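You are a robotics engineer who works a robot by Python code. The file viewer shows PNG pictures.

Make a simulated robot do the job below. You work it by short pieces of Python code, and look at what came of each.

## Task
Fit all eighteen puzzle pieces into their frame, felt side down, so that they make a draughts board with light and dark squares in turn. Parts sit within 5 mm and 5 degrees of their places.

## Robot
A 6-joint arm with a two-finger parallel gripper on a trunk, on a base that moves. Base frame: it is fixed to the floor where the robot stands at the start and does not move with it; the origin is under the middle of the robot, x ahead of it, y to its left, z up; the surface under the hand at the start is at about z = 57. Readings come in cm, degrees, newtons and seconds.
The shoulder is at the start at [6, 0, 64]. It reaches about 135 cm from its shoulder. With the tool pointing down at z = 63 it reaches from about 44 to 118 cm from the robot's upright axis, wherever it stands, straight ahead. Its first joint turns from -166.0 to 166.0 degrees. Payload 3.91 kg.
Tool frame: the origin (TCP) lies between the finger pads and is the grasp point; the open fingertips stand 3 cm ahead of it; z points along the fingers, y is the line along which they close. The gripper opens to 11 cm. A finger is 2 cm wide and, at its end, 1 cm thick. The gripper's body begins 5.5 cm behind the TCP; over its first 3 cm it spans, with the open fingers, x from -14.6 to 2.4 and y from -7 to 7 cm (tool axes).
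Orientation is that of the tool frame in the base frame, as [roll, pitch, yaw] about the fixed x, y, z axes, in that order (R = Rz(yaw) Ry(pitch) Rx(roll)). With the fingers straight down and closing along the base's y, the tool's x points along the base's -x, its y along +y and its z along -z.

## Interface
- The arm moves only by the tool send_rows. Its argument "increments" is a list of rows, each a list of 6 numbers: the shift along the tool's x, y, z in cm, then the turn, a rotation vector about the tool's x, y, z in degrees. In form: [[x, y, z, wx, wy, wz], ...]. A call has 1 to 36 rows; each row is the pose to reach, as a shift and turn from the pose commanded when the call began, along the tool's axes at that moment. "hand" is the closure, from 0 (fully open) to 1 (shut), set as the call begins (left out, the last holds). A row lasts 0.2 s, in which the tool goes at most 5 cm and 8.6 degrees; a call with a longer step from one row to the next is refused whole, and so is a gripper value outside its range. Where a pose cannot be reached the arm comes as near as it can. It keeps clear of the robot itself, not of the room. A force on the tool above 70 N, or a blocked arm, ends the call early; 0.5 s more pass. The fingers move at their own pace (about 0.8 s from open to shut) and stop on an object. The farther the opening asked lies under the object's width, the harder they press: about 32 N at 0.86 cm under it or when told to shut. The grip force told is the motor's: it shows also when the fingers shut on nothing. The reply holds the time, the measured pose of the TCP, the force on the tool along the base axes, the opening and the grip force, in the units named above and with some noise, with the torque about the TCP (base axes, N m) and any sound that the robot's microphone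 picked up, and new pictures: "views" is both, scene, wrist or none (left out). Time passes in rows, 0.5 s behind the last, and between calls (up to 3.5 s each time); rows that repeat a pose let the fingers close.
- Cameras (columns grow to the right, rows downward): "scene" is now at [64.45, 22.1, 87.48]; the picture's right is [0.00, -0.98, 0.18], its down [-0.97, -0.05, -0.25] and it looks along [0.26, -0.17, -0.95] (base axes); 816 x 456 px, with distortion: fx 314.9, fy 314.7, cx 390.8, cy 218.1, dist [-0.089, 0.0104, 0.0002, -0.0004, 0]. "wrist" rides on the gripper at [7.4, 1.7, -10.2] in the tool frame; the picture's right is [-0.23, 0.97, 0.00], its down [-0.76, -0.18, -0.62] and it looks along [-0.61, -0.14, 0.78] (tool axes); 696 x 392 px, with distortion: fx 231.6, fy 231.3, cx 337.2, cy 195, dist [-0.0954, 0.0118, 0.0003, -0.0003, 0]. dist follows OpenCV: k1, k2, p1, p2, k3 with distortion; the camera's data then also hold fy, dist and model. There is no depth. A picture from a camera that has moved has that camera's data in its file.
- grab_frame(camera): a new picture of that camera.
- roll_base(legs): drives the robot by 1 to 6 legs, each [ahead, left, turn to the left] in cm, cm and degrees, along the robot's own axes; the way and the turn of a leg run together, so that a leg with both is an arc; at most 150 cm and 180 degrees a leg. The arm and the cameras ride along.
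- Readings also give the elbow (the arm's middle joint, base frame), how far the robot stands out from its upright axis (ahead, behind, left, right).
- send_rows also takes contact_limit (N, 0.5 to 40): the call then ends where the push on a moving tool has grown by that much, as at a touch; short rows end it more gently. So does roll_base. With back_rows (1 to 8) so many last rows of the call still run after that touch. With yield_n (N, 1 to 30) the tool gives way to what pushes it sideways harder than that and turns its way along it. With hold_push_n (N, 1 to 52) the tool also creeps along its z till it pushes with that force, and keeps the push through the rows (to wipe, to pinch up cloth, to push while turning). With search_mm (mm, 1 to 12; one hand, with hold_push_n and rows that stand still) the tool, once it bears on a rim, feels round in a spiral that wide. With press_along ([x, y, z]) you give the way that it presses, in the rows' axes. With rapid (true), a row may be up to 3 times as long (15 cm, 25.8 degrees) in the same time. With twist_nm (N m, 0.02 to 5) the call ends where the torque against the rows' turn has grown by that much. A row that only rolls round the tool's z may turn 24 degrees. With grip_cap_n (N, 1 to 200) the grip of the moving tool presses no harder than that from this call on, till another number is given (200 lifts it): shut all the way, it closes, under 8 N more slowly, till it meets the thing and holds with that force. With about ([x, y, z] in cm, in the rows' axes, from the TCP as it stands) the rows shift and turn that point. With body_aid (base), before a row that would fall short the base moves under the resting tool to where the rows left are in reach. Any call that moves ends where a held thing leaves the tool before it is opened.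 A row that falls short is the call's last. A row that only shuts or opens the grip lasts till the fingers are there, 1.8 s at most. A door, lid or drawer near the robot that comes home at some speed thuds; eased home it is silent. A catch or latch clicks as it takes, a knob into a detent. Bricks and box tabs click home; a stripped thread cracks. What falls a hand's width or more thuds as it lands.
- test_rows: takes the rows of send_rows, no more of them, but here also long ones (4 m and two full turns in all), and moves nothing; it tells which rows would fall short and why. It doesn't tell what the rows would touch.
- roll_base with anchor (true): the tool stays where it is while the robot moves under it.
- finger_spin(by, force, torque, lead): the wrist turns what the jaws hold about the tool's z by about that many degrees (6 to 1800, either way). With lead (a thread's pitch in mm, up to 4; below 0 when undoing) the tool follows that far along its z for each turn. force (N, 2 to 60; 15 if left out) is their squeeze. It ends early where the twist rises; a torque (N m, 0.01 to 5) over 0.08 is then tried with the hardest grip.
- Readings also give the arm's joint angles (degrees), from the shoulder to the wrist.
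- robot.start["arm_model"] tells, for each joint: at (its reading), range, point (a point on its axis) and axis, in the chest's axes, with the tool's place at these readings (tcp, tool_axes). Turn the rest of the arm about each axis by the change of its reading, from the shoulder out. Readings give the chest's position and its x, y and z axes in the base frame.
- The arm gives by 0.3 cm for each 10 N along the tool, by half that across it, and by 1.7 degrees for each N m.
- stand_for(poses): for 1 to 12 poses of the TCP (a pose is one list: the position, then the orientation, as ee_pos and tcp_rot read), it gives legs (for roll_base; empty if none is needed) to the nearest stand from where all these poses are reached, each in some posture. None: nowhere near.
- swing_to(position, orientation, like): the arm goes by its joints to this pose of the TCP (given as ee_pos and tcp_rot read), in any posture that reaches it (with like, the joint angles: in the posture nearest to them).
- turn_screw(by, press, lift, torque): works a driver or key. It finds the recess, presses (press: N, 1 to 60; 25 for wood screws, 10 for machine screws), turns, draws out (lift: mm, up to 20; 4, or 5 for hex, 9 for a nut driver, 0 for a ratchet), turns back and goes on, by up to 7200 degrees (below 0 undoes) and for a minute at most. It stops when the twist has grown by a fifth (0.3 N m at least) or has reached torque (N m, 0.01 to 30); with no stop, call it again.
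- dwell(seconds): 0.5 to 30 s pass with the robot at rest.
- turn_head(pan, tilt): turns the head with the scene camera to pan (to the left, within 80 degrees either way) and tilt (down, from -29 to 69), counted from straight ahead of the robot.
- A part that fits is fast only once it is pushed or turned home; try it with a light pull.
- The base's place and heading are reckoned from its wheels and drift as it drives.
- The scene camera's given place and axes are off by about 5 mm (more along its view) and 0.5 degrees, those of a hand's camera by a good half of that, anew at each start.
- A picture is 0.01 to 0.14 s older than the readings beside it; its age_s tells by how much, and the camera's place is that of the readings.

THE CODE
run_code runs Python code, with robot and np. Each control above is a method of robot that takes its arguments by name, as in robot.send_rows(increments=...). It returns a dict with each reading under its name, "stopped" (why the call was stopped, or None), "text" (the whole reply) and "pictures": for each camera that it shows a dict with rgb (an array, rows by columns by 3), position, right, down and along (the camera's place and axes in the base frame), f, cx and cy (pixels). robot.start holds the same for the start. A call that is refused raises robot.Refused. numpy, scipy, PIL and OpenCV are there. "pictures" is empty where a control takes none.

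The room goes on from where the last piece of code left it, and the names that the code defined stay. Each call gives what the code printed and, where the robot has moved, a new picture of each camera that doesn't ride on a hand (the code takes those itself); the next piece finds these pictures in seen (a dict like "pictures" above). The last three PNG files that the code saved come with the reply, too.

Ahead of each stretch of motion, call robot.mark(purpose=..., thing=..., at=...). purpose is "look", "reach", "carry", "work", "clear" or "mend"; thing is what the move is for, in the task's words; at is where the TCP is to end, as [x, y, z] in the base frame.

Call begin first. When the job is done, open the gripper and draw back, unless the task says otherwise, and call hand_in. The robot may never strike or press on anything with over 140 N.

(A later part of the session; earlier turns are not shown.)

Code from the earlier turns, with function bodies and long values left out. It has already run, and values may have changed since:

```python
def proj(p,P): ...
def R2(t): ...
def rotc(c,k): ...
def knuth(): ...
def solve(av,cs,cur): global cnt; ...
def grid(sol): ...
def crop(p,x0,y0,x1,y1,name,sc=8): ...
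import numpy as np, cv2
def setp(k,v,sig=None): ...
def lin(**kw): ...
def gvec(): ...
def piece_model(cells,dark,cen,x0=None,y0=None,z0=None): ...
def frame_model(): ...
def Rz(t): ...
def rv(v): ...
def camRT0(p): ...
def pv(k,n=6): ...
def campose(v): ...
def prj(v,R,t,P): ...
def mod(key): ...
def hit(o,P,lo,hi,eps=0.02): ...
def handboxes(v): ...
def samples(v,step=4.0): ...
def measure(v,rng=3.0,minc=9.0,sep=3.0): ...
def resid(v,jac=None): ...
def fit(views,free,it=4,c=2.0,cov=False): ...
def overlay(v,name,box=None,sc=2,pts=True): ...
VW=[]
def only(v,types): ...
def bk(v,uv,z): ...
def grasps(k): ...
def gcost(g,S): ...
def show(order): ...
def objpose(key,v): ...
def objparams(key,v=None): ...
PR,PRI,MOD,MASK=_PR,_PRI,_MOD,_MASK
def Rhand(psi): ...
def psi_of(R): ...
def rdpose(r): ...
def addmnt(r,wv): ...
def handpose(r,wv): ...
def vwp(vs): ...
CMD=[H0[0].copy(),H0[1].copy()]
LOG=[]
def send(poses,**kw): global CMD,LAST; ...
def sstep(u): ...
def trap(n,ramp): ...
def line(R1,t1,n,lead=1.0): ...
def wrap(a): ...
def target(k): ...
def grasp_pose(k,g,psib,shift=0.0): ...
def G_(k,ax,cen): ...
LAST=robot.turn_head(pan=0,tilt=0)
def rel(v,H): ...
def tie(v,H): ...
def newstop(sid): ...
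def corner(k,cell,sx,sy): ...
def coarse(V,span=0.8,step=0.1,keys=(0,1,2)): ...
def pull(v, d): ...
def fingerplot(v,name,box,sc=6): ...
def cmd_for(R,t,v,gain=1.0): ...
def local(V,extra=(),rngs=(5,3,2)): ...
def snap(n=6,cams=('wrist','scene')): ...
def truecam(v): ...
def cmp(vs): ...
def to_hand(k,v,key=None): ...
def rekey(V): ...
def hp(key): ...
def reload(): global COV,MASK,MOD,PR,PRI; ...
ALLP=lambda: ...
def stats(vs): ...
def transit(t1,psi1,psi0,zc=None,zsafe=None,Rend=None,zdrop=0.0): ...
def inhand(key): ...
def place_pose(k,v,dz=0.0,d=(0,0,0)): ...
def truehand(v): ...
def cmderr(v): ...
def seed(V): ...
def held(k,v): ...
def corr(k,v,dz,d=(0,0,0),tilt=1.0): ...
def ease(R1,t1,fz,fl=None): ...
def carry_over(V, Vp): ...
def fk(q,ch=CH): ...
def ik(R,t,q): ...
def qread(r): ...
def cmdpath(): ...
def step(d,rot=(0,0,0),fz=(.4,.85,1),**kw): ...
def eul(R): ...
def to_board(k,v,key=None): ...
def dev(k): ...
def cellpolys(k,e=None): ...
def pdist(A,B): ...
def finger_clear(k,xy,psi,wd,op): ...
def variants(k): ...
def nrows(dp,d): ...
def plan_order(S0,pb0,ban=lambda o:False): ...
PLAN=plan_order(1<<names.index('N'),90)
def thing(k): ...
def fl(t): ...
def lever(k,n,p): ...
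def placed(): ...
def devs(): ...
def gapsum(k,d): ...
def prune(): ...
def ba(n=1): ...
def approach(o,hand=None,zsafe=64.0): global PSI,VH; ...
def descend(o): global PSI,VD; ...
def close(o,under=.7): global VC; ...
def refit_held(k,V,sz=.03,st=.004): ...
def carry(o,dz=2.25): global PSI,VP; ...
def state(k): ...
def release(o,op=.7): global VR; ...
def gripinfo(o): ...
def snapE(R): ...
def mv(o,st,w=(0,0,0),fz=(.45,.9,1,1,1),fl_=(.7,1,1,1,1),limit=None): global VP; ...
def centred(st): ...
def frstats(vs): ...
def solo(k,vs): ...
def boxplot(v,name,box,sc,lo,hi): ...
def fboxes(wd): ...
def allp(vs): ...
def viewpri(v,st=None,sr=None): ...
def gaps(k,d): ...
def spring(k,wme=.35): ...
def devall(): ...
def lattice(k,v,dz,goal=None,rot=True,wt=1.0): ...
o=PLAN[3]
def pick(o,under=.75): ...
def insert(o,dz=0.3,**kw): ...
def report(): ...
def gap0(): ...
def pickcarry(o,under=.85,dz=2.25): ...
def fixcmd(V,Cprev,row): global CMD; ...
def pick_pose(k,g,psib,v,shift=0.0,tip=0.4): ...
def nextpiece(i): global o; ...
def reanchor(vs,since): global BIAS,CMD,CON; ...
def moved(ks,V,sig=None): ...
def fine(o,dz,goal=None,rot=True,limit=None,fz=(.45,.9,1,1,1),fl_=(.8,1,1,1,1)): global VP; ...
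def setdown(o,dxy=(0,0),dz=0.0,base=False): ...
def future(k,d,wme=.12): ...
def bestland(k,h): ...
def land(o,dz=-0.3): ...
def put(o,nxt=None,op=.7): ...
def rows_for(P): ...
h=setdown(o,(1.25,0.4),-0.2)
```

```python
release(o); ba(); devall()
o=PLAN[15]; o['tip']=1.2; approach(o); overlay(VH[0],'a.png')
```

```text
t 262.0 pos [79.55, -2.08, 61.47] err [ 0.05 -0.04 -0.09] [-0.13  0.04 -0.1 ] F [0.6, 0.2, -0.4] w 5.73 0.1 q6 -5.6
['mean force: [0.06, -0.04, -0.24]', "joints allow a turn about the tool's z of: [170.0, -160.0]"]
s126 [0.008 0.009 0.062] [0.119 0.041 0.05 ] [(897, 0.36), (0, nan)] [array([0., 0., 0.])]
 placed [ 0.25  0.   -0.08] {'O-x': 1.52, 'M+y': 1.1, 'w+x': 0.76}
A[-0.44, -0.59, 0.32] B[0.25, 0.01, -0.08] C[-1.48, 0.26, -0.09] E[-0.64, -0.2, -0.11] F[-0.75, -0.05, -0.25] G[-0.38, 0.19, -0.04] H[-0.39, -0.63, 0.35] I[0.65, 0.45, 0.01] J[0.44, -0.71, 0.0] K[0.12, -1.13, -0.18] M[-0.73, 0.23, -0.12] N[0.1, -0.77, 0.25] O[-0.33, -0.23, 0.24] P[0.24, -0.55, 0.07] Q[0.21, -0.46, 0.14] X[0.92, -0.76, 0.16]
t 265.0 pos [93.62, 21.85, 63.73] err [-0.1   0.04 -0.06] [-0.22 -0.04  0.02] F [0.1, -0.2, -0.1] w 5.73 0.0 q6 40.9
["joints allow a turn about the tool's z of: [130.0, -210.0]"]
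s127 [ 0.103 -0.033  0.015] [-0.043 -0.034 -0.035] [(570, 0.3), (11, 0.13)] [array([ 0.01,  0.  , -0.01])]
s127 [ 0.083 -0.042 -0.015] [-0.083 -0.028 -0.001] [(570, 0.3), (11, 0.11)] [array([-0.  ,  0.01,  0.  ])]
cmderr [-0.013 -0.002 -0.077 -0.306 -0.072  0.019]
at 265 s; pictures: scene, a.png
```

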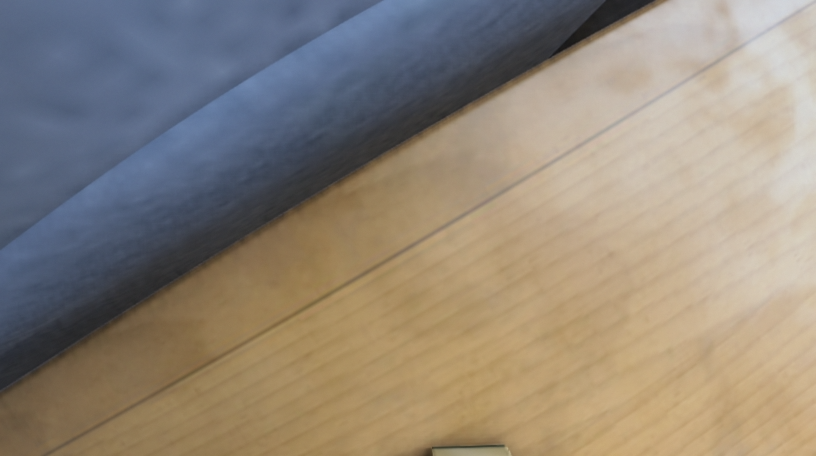

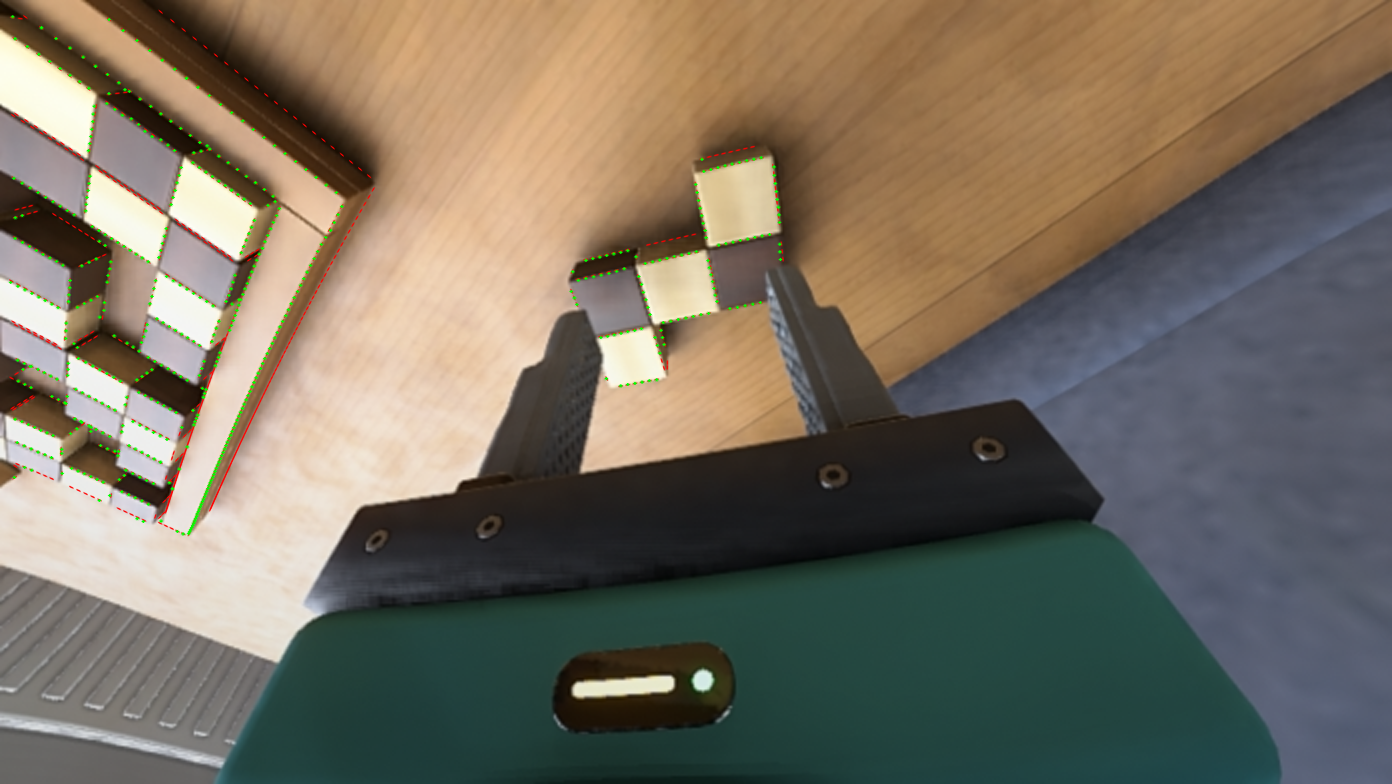

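```python
print(pick(o,.8)); overlay(VC[0],'a.png',(100,0,600,280),3)
```

```text
step [-0.  -0.  -2.5] [-0.  0.  0.]
t 267.2 pos [93.66, 21.74, 61.13] err [-0.06 -0.07 -0.16] [-0.22 -0.04  0.02] F [0.2, 0.4, 0.6] w 9.03 0.1 q6 40.9
["joints allow a turn about the tool's z of: [130.0, -210.0]"]
s128 [-0.001  0.13   0.046] [-0.086  0.011  0.02 ] [(546, 0.33), (0, nan)] [array([0., 0., 0.])]
 off (tool axes) [-0.07 -0.06 -0.07] [-0.18  0.13  0.09]
t 268.0 pos [93.7, 21.69, 61.17] err [-0.02 -0.12 -0.12] [-0.27  0.09  0.02] F [0.2, 0.1, -0.1] w 7.64 25.1 q6 40.9
['mean force: [-0.36, -0.02, -0.01]', "joints allow a turn about the tool's z of: [130.0, -210.0]"]
s129 [-0.026  0.103 -0.013] [-0.129  0.02   0.06 ] [(539, 0.32), (0, nan)] [array([0., 0., 0.])]
 before [ 0.02   0.019 -4.408 -0.133  0.324  0.04 ] 
 in hand [ 0.006  0.012 -4.416 -0.034  0.327  0.054]
 grip centre in tool [-0.006  0.012  4.416]
True
at 268 s; pictures: scene, a.png
```

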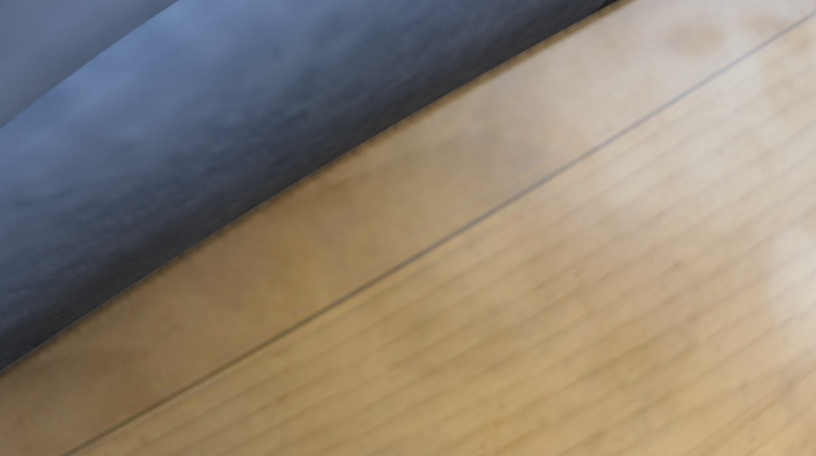

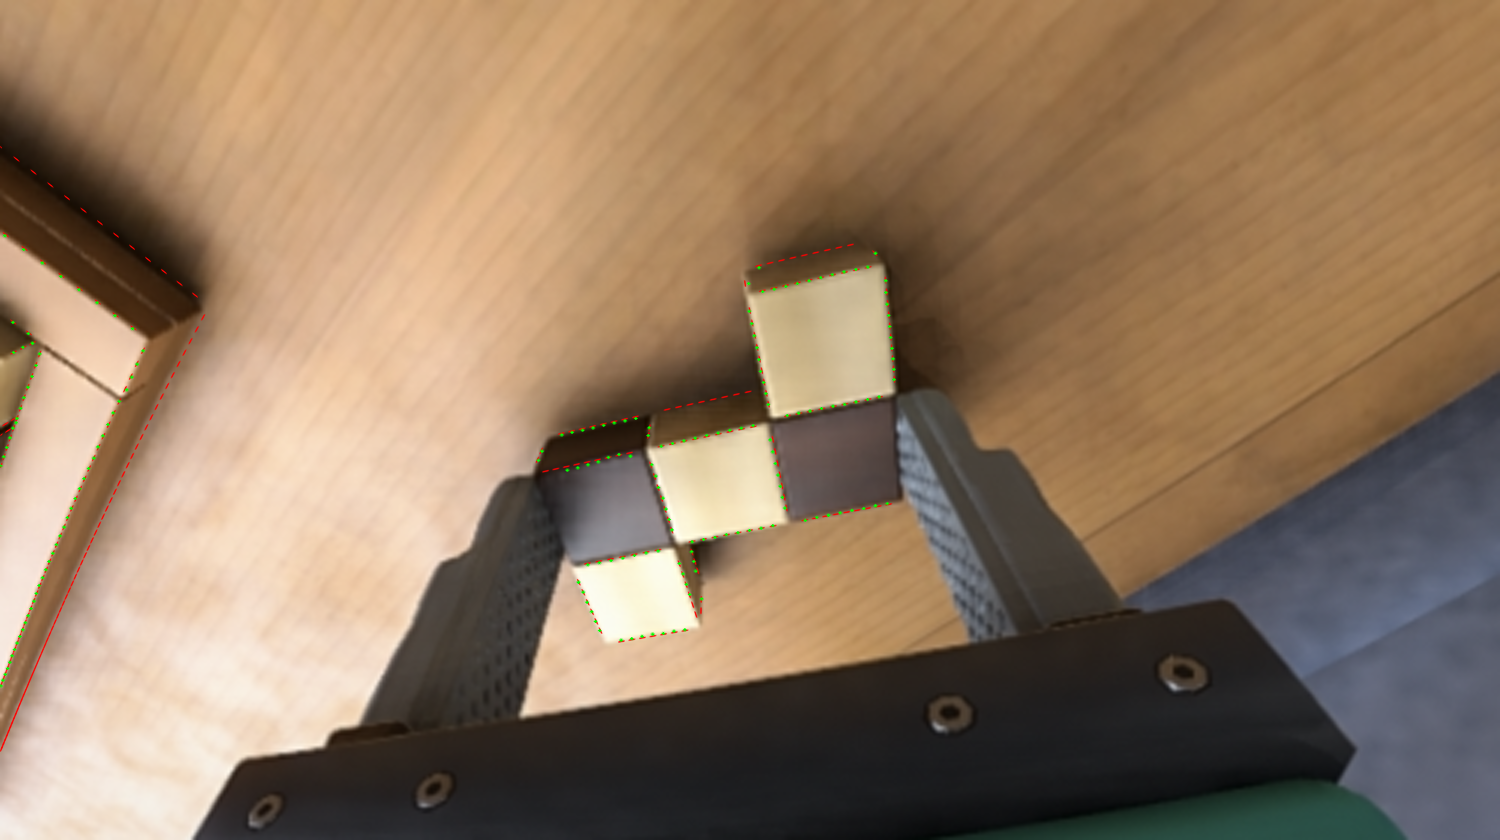

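```python
carry(o,2.25); gripinfo(o); ba(); devall(); state(o['k']); print(' goal',spring(o['k'])[0].round(2),spring(o['k'],2.5)[0].round(2)); overlay(VW[-2],'a.png',(100,0,600,280),3)
```

```text
t 271.5 pos [78.99, 4.39, 64.57] err [ 0.05 -0.06 -0.04] [-0.17 -0.15 -0.08] F [0.2, 0.1, -0.1] w 7.64 25.1 q6 0.5
["joints allow a turn about the tool's z of: [170.0, -170.0]"]
s130 [ 0.004 -0.023  0.014] [-0.003  0.007 -0.02 ] [(776, 0.33), (87, 0.4)] [array([-0.  , -0.01,  0.01])]
 in hand [ 0.016  0.006 -4.436  0.021  0.231  0.216]
 held [ 0.5  -0.88 -0.26 21.97 -0.37  0.12] cmderr [ 0.05  -0.085 -0.023 -0.174 -0.144 -0.1  ] 
 gaps {'C-x': 3.1, 'I+y': 2.15, 'M-y': 0.05, 'B-y': -0.02, 'M-x': 2.12, 'I+x': 0.98, 'w+x': 0.61}
 grip centre in tool [-0.016  0.006  4.436]
A[-0.44, -0.59, 0.32] B[0.28, 0.05, 0.06] C[-1.48, 0.26, -0.07] E[-0.63, -0.21, -0.11] F[-0.74, -0.05, -0.26] G[-0.38, 0.19, -0.03] H[-0.38, -0.63, 0.35] I[0.66, 0.45, 0.02] J[0.44, -0.7, -0.0] K[0.13, -1.13, -0.18] M[-0.72, 0.22, -0.13] N[0.11, -0.77, 0.25] O[-0.32, -0.23, 0.25] P[0.24, -0.54, 0.07] Q[0.22, -0.46, 0.14] X[0.92, -0.76, 0.17]
 held [ 0.51 -0.87 -0.26 21.96 -0.37  0.13] cmderr [ 0.05  -0.088 -0.024 -0.171 -0.141 -0.097] 
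 gaps {'C-x': 3.1, 'I+y': 2.13, 'M-y': 0.08, 'B-y': -0.13, 'M-x': 2.12, 'I+x': 0.97, 'w+x': 0.6}
 goal [-0.25  0.27 -0.05] [-0.25  0.27 -0.05]
at 271 s; pictures: scene, a.png
```

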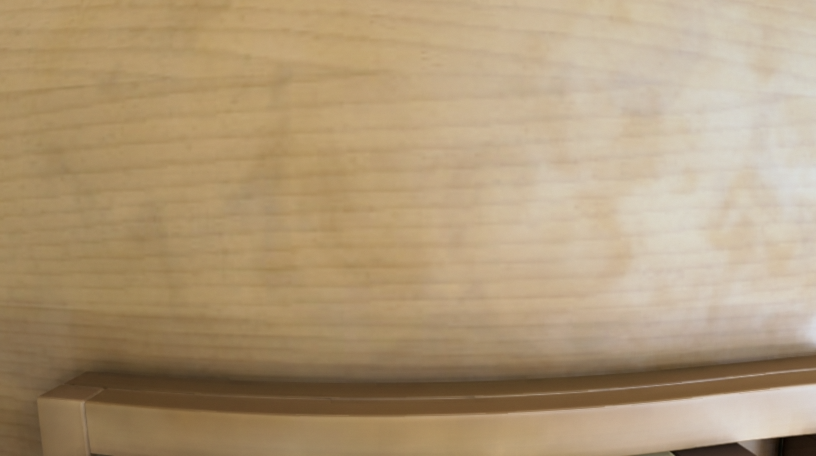

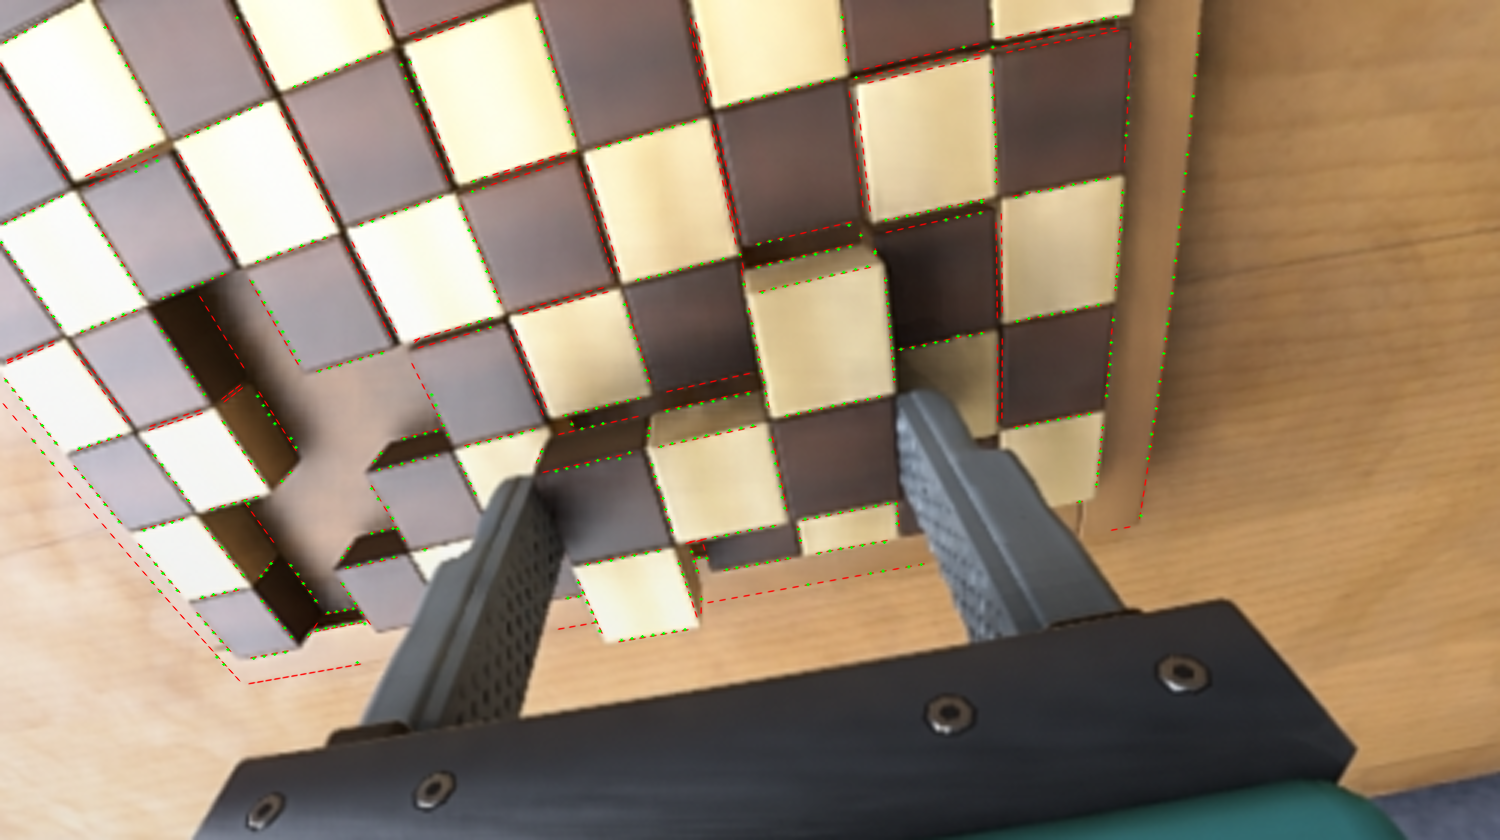

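```python
h=insert(o,dz=0.73,goal=(-0.3,0.4,-0.05))
```

```text
goal [-0.3   0.4  -0.05] step [-0.087  0.083 -1.466] [-0.5  0.   0. ] -> expect [-0.3   0.4  -0.26  7.3   0.13  0.12]
STOPPED stopped in row 5: the force on the tool changed by as much as was asked; the commanded pose now lies on the row's line, as far along as the tool got
t 273.0 pos [78.84, 4.44, 64.14] err [-0.05 -0.03  1.03] [-0.03 -0.04 -0.  ] F [0.2, -0.7, -0.5] w 7.64 25.5 q6 -0.1
["joints allow a turn about the tool's z of: [170.0, -170.0]", "stopped in row 5: the force on the tool changed by as much as was asked; the commanded pose now lies on the row's line, as far along as the tool got"]
s131 [ 0.034 -0.093  0.015] [-0.012  0.042 -0.007] [(769, 0.31), (72, 0.51)] [array([-0.  , -0.01,  0.01])]
 held [-0.72 -0.58 -0.25 17.67  0.12  0.16] cmderr [-0.018 -0.12   0.01  -0.046  0.003 -0.01 ] 
 gaps {'C-x': 1.87, 'I+y': 1.85, 'M-y': 0.37, 'B-y': 0.17, 'M-x': 0.9, 'I+x': 2.21, 'w+x': 1.83}
 wanted [-0.09  0.08 -1.47] went [-0.12  -0.017 -0.429] [-0.49  0.03 -0.01]
at 273 s; pictures: scene
```

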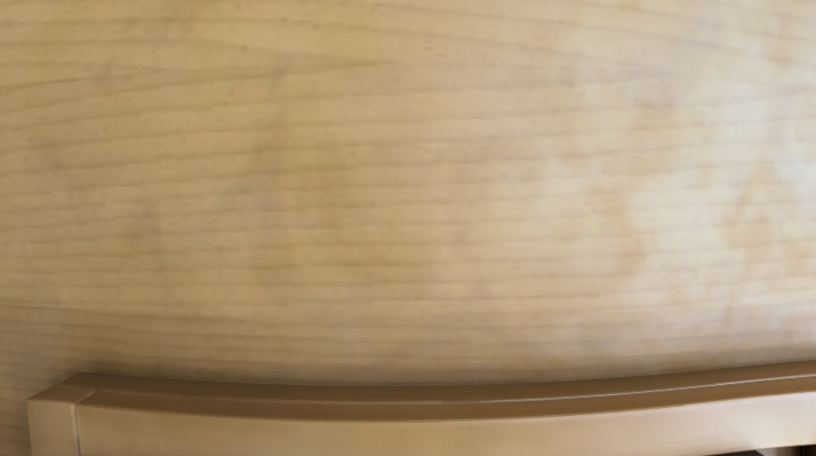

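```python
robot.mark(purpose='mend',thing=thing('D'),at=fl(CMD[1]+np.array([0.03,0.07,-1.04])))
h=mv(o,(0.02,0.08,0.08))
```

```text
t 274.0 pos [79.0, 4.45, 64.13] err [ 0.09 -0.1  -0.09] [-0.04  0.06 -0.  ] F [0.1, -1.3, -0.8] w 7.64 25.5 q6 0.0
['mean force: [0.31, -0.07, -0.04]', "joints allow a turn about the tool's z of: [170.0, -170.0]"]
s132 [-0.048  0.012  0.065] [ 0.005 -0.019 -0.011] [(779, 0.31), (66, 0.4)] [array([-0.01, -0.  ,  0.  ])]
 held [ 0.1   0.52 -0.25 18.08  0.14  0.19] cmderr [ 0.039 -0.085 -0.029 -0.035  0.042 -0.013] 
 gaps {'C-x': 2.69, 'I+y': 0.75, 'M-y': 1.47, 'B-y': 1.27, 'M-x': 1.72, 'I+x': 1.39, 'w+x': 1.01}
 told [0.02 0.08 0.08] (0, 0, 0) went [0.078 0.114 0.041] [-0.01  0.04  0.  ] [-3.6, 23.3, 0.0, 106.6, -0.2, 49.8, 0.0]
at 274 s; pictures: scene
```

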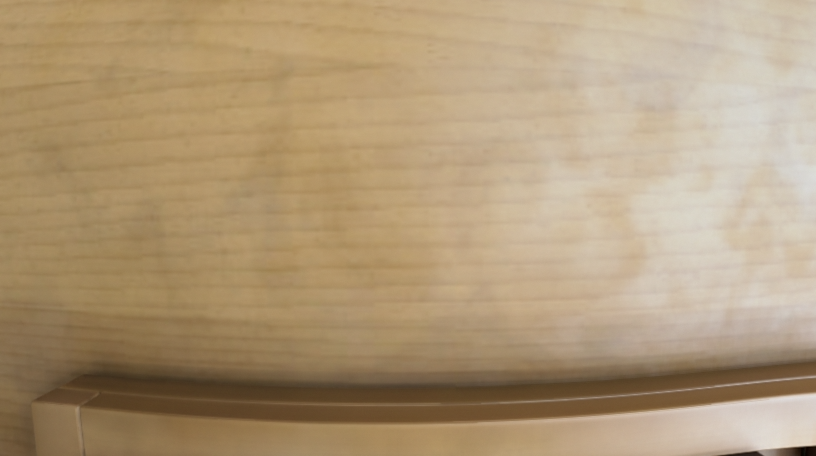

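```python
def sink(o,st,fz=(.08,.3,.58,.83,.97,1,1,1),fl_=(1,)*8,limit=3,w=(0,0,0)):
    global VP
    k=o['k']; Vp=VP; Cp=tuple(CMD)
    send(ease(CMD[0]@rv(np.radians(w)),CMD[1]+np.array(st,float),list(fz),list(fl_)),contact_limit=limit)
    V=snap()
    if LAST['stopped']: seed(V)
    else: carry_over(V,VP)
    VP=V; local(V)
    if LAST['stopped']: fixcmd(V,Cp,LOG[-1][0][-1])
    h=state(k); print(' went',(truehand(VP[0])[1]-truehand(Vp[0])[1]).round(3)); return h
robot.mark(purpose='carry',thing=thing('D'),at=fl(CMD[1]+np.array([0,0,-1.08])))
h=sink(o,(0,-0.02,-1.09))
```

```text
t 275.8 pos [78.93, 4.36, 63.19] err [ 0.02 -0.17  0.06] [-0.04  0.06 -0.  ] F [-0.1, 0.9, -0.8] w 7.64 25.3 q6 -0.1
['mean force: [-0.33, 0.28, -0.35]', "joints allow a turn about the tool's z of: [170.0, -170.0]"]
s133 [-0.024  0.021 -0.012] [ 0.002 -0.032 -0.004] [(785, 0.28), (51, 0.41)] [array([-0.01, -0.  ,  0.  ])]
 held [-0.39 -0.26 -0.25  7.91  0.13  0.18] cmderr [-0.006 -0.146  0.044 -0.038  0.029 -0.007] 
 gaps {'C-x': 2.2, 'I+y': 1.53, 'M-y': 0.69, 'B-y': 0.49, 'M-x': 1.23, 'I+x': 1.88, 'w+x': 1.5}
 went [-0.045 -0.081 -1.017]
at 276 s; pictures: scene
```

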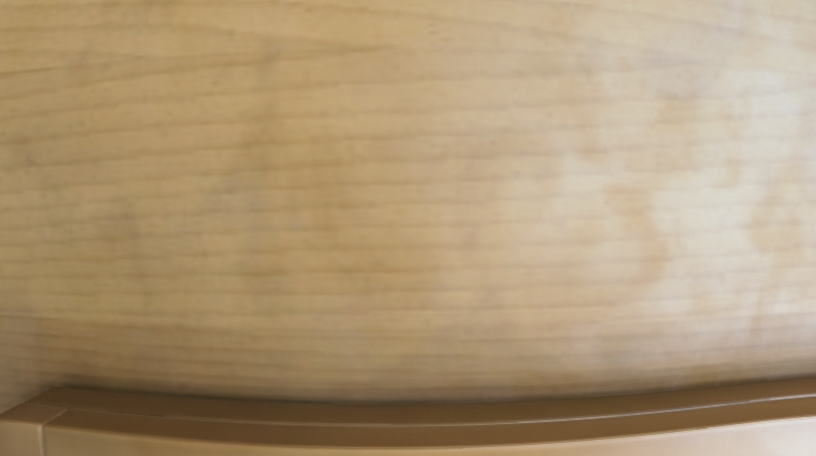

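```python
release(o,.7); overlay(VR[0],'a.png',(100,0,600,280),3); crop(VR[0]['img'],(250,60,450,240),'b.png',6) if False else None
```

```text
t 276.4 pos [78.96, 4.37, 63.13] err [ 0.05 -0.16 -0.  ] [-0.14  0.05 -0.  ] F [0.1, 0.0, 0.2] w 8.43 0.0 q6 0.0
['mean force: [0.24, -0.37, -0.11]', "joints allow a turn about the tool's z of: [170.0, -170.0]"]
s134 [0.018 0.024 0.024] [ 0.084  0.023 -0.005] [(772, 0.3), (38, 0.39)] [array([-0.01, -0.  ,  0.  ])]
 placed [ 0.15 -0.4  -0.37] {'C-x': 2.76, 'I+y': 1.58, 'M-y': 0.57, 'B-y': 0.27, 'M-x': 1.69, 'I+x': 1.26, 'w+x': 0.99}
at 276 s; pictures: scene, a.png
```

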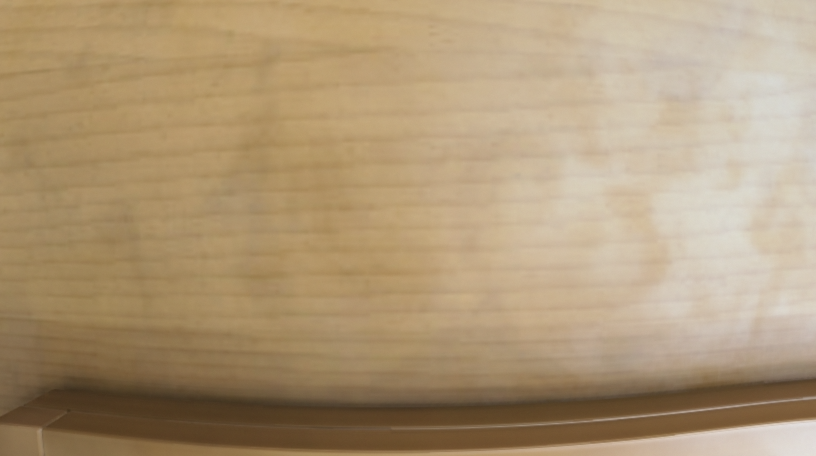

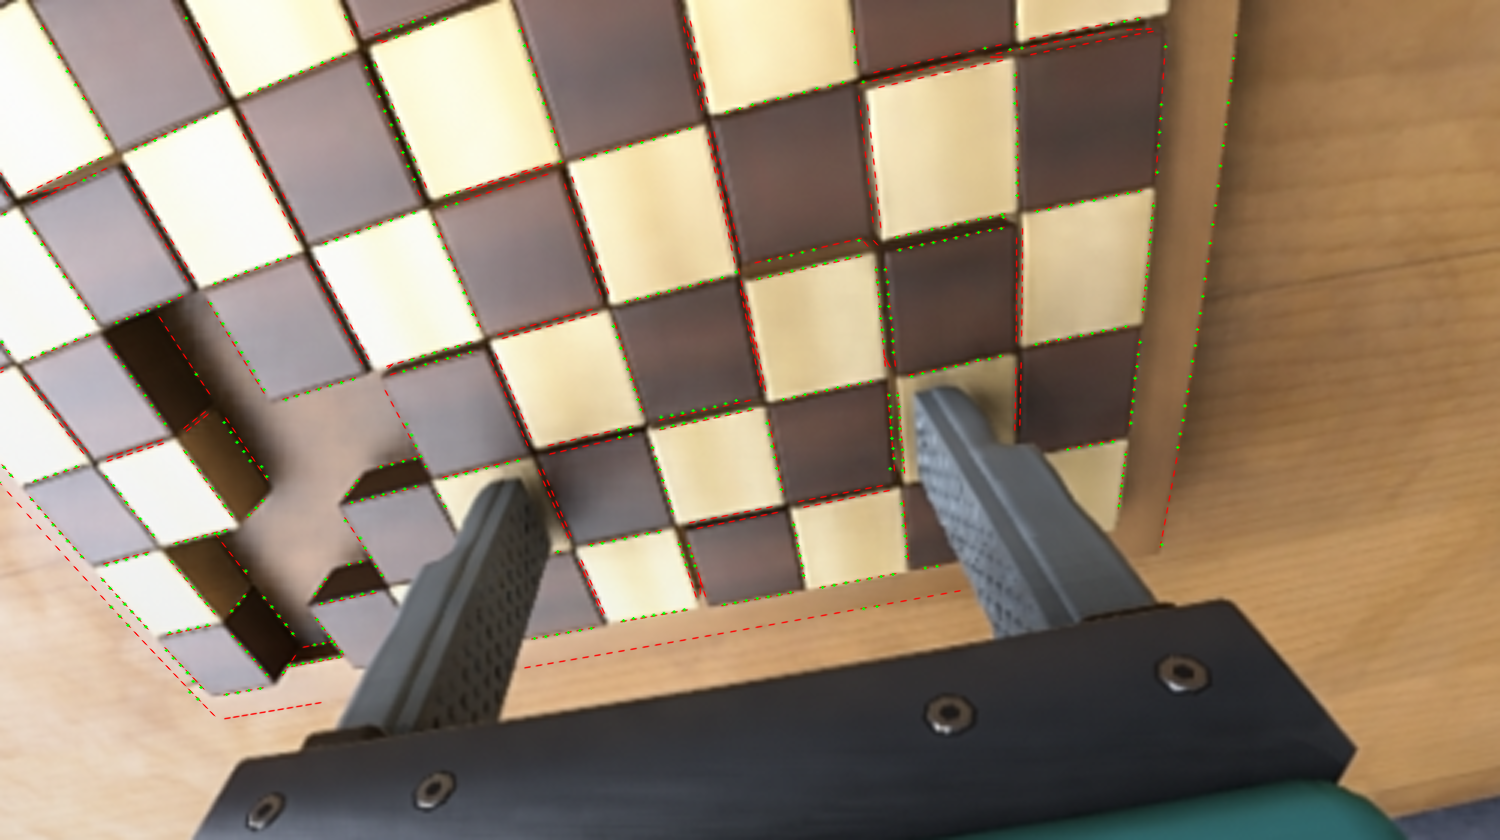

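```python
ba(); devall(); print([cmderr(v).round(2) for v in VW[-8::2]])
CON=np.array([.02,-.10,.01]); BIAS=CON.copy()
o=PLAN[16]; o['tip']=1.2; approach(o,zsafe=65.0); overlay(VH[0],'a.png')
```

```text
A[-0.44, -0.59, 0.33] B[0.28, 0.04, -0.1] C[-1.48, 0.25, -0.06] D[0.15, -0.4, -0.36] E[-0.63, -0.21, -0.12] F[-0.74, -0.06, -0.26] G[-0.39, 0.18, -0.04] H[-0.38, -0.64, 0.34] I[0.64, 0.43, 0.0] J[0.45, -0.7, -0.01] K[0.13, -1.14, -0.18] M[-0.71, 0.21, -0.1] N[0.11, -0.76, 0.25] O[-0.32, -0.23, 0.26] P[0.25, -0.52, 0.07] Q[0.22, -0.47, 0.14] X[0.93, -0.75, 0.18]
[array([-0.02, -0.12,  0.01, -0.05, -0.  , -0.01]), array([ 0.04, -0.08, -0.03, -0.04,  0.04, -0.01]), array([-0.01, -0.15,  0.04, -0.04,  0.02, -0.01]), array([ 0.07, -0.13,  0.02, -0.06,  0.07, -0.01])]
t 280.2 pos [68.36, -25.7, 63.87] err [-0.11 -0.26  0.08] [-0.09  0.22  0.12] F [0.1, 0.3, -0.6] w 8.43 0.1 q6 4.8
["joints allow a turn about the tool's z of: [160.0, -170.0]"]
s135 [ 0.104  0.056 -0.043] [ 0.109 -0.001  0.006] [(524, 0.23), (27, 0.22)] [array([-0.01,  0.01, -0.  ])]
s135 [ 0.097  0.046 -0.031] [0.117 0.025 0.01 ] [(524, 0.23), (27, 0.23)] [array([-0.  ,  0.  , -0.01])]
cmderr [-0.011 -0.21   0.046  0.03   0.249  0.131]
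at 280 s; pictures: scene, a.png
```

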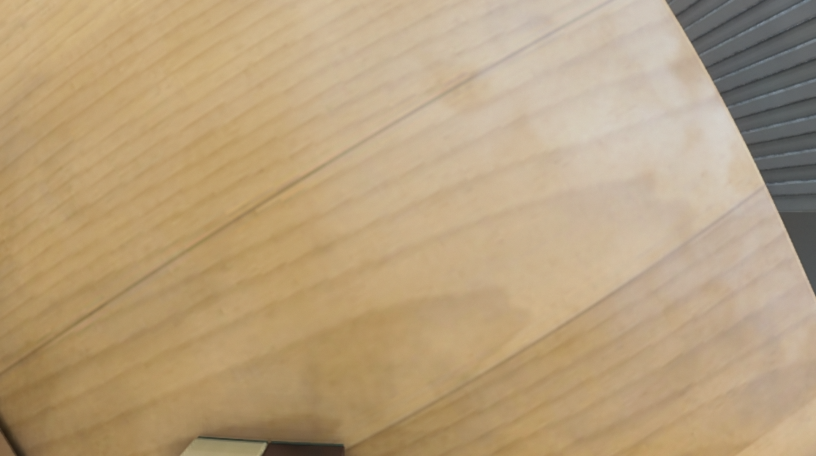

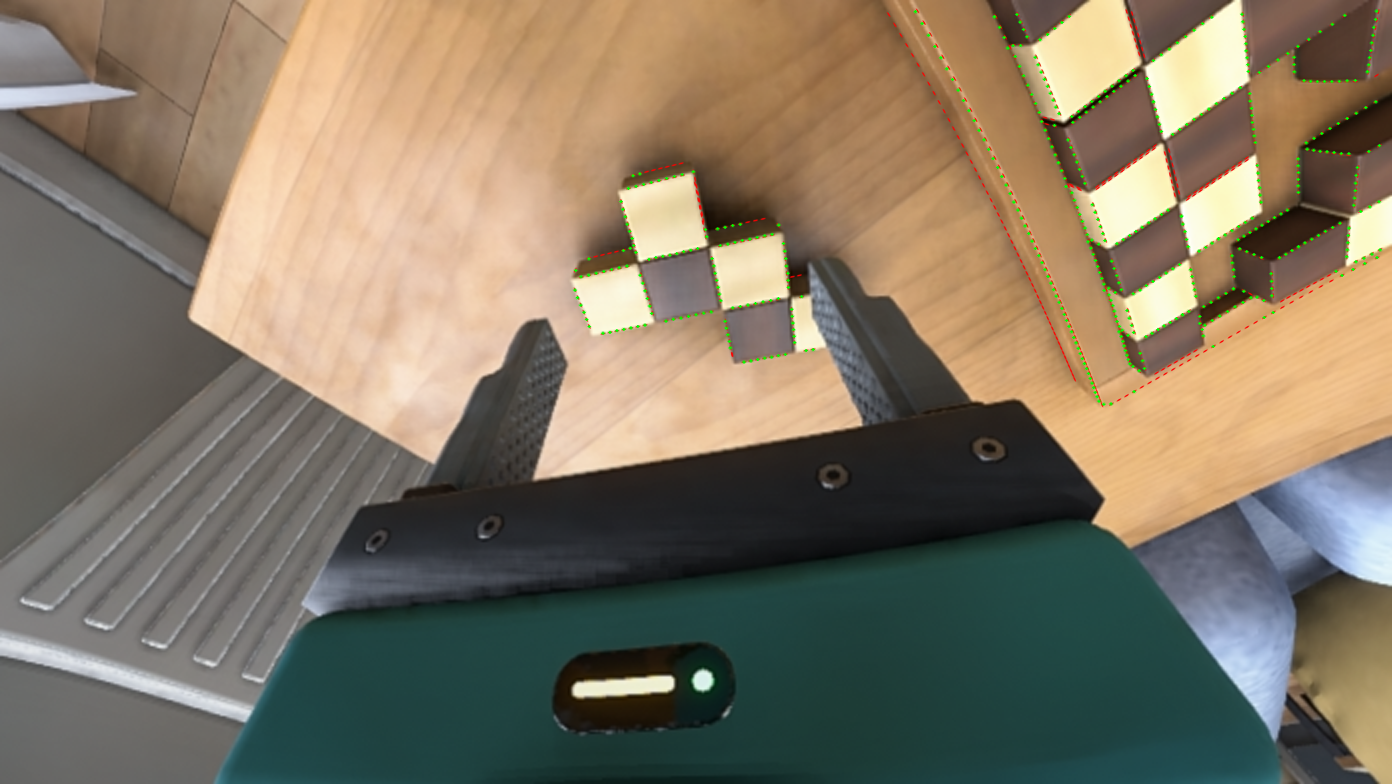

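```python
print(pick(o,.8)); print(cmderr(VD[0]),cmderr(VC[0])); overlay(VC[0],'a.png',(100,0,600,280),3)
```

```text
step [ 0.   0.1 -2.6] [-0.  -0.5  0. ]
t 281.8 pos [68.63, -25.32, 61.12] err [ 0.16  0.02 -0.07] [-0.14 -0.09  0.12] F [0.5, -0.3, -0.2] w 9.15 0.0 q6 5.1
["joints allow a turn about the tool's z of: [160.0, -170.0]"]
s136 [-0.104 -0.091  0.099] [ 0.031  0.064 -0.004] [(482, 0.27), (0, nan)] [array([0., 0., 0.])]
 off (tool axes) [-0.03 -0.15 -0.03] [-0.    0.53  0.08]
t 282.6 pos [68.6, -25.34, 61.15] err [ 0.13  0.   -0.04] [-0.09  0.    0.12] F [0.0, -0.3, 0.1] w 7.65 25.6 q6 5.0
['mean force: [0.02, -0.18, 0.09]', "joints allow a turn about the tool's z of: [160.0, -170.0]"]
s137 [-0.087 -0.08   0.052] [0.045 0.036 0.01 ] [(466, 0.3), (0, nan)] [array([0., 0., 0.])]
 before [ 0.435  1.15  -4.456 -0.09  -0.023  0.447] 
 in hand [ 0.448  1.295 -4.449 -0.193 -0.016  0.435]
 grip centre in tool [-0.011 -0.004  4.445]
True
[ 0.058 -0.066  0.027 -0.104 -0.024  0.116] [ 0.045 -0.076  0.01  -0.045  0.037  0.13 ]
at 283 s; pictures: scene, a.png
```

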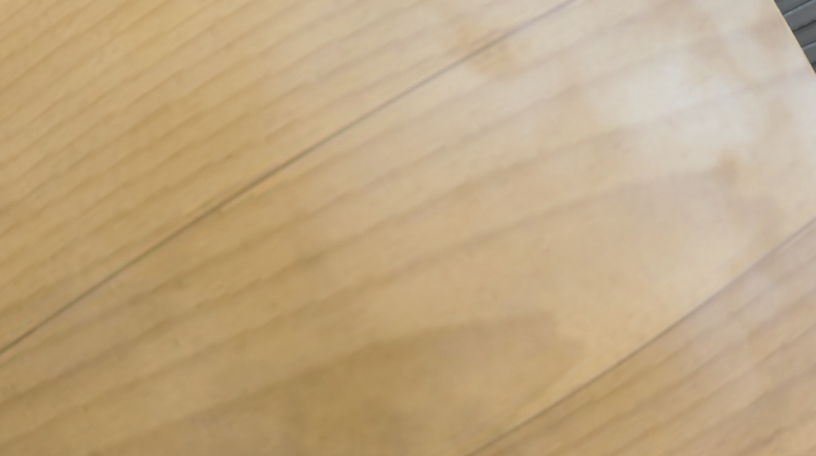

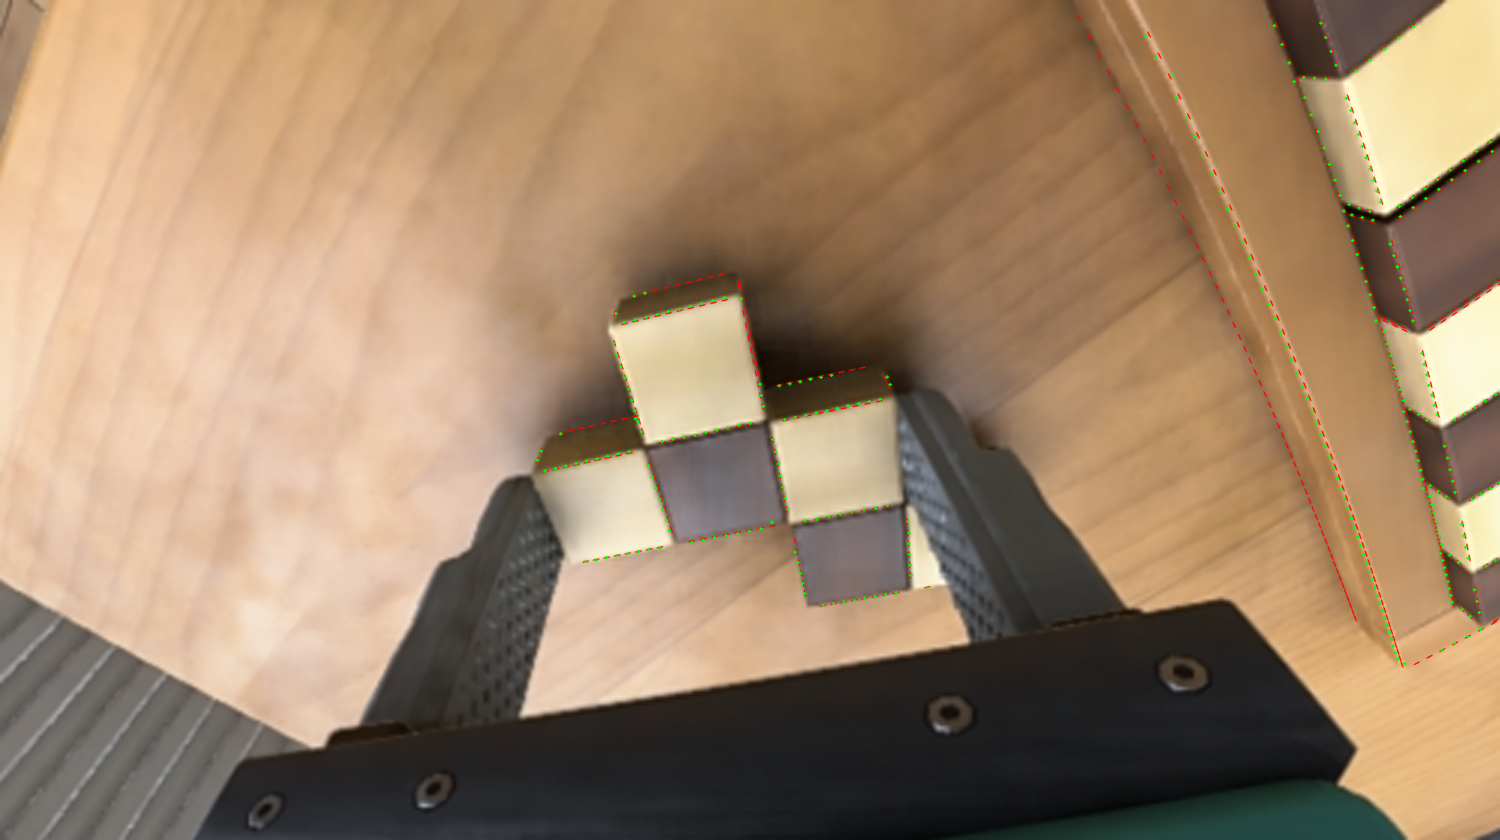

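```python
g=spring('L',2.5)[0]; print(g,gapsum('L',g))
BIAS=CON-np.r_[R2(PR['fr2'])@np.array([.055,-.055]),0]
carry(o,2.1); BIAS=CON.copy(); gripinfo(o); ba(); devall(); state(o['k']); print(' goal',spring(o['k'],2.5)[0].round(2)); overlay(VW[-2],'a.png',(100,0,600,280),3); overlay(VW[-1],'b.png')
```

```text
[ 0.38050768 -0.41504974  0.0456725 ] {'X-x': 0.5, 'P+y': 0.98, 'X-y': 1.19, 'J-x': 0.93, 'J-y': 1.26, 'P-x': 1.12, 'B+y': 1.36, 'B+x': 0.81, 'w+x': 0.64}
t 286.3 pos [77.11, -5.99, 64.38] err [-0.01  0.06 -0.11] [-0.23 -0.14  0.02] F [-0.2, 0.3, -0.9] w 7.65 25.8 q6 81.5
["joints allow a turn about the tool's z of: [90.0, -250.0]"]
s138 [-0.009 -0.06   0.096] [ 0.081 -0.047  0.013] [(643, 0.25), (264, 1.04)] [array([-0.01, -0.01,  0.  ])]
 in hand [ 0.421  1.305 -4.403 -0.023  0.042  0.494]
 held [ 0.47  0.64  0.33 21.31 -0.13 -0.3 ] cmderr [-0.018  0.001 -0.009 -0.149 -0.184  0.034] 
 gaps {'X-x': 0.56, 'P+y': 0.07, 'X-y': 2.05, 'J-x': 1.07, 'J-y': 2.19, 'P-x': 1.01, 'B+y': 0.05, 'B+x': 0.68, 'w+x': 0.38}
 grip centre in tool [0.013 0.005 4.4  ]
A[-0.43, -0.72, 0.32] B[0.3, 0.03, -0.15] C[-1.47, 0.25, -0.06] D[0.12, -0.4, -0.43] E[-0.63, -0.22, -0.11] F[-0.72, -0.06, -0.3] G[-0.38, 0.18, -0.04] H[-0.38, -0.67, 0.33] I[0.65, 0.43, 0.01] J[0.45, -0.69, -0.01] K[0.13, -1.16, -0.18] M[-0.7, 0.22, -0.09] N[0.11, -0.77, 0.25] O[-0.32, -0.23, 0.29] P[0.25, -0.52, 0.08] Q[0.21, -0.47, 0.13] X[0.93, -0.75, 0.16]
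 held [ 0.48  0.64  0.34 21.31 -0.13 -0.29] cmderr [-0.016  0.003 -0.012 -0.16  -0.178  0.042] 
 gaps {'X-x': 0.56, 'P+y': 0.08, 'X-y': 2.05, 'J-x': 1.08, 'J-y': 2.17, 'P-x': 1.02, 'B+y': 0.01, 'B+x': 0.65, 'w+x': 0.37}
 goal [ 0.38 -0.41  0.04]
at 286 s; pictures: scene, a.png, b.png
```

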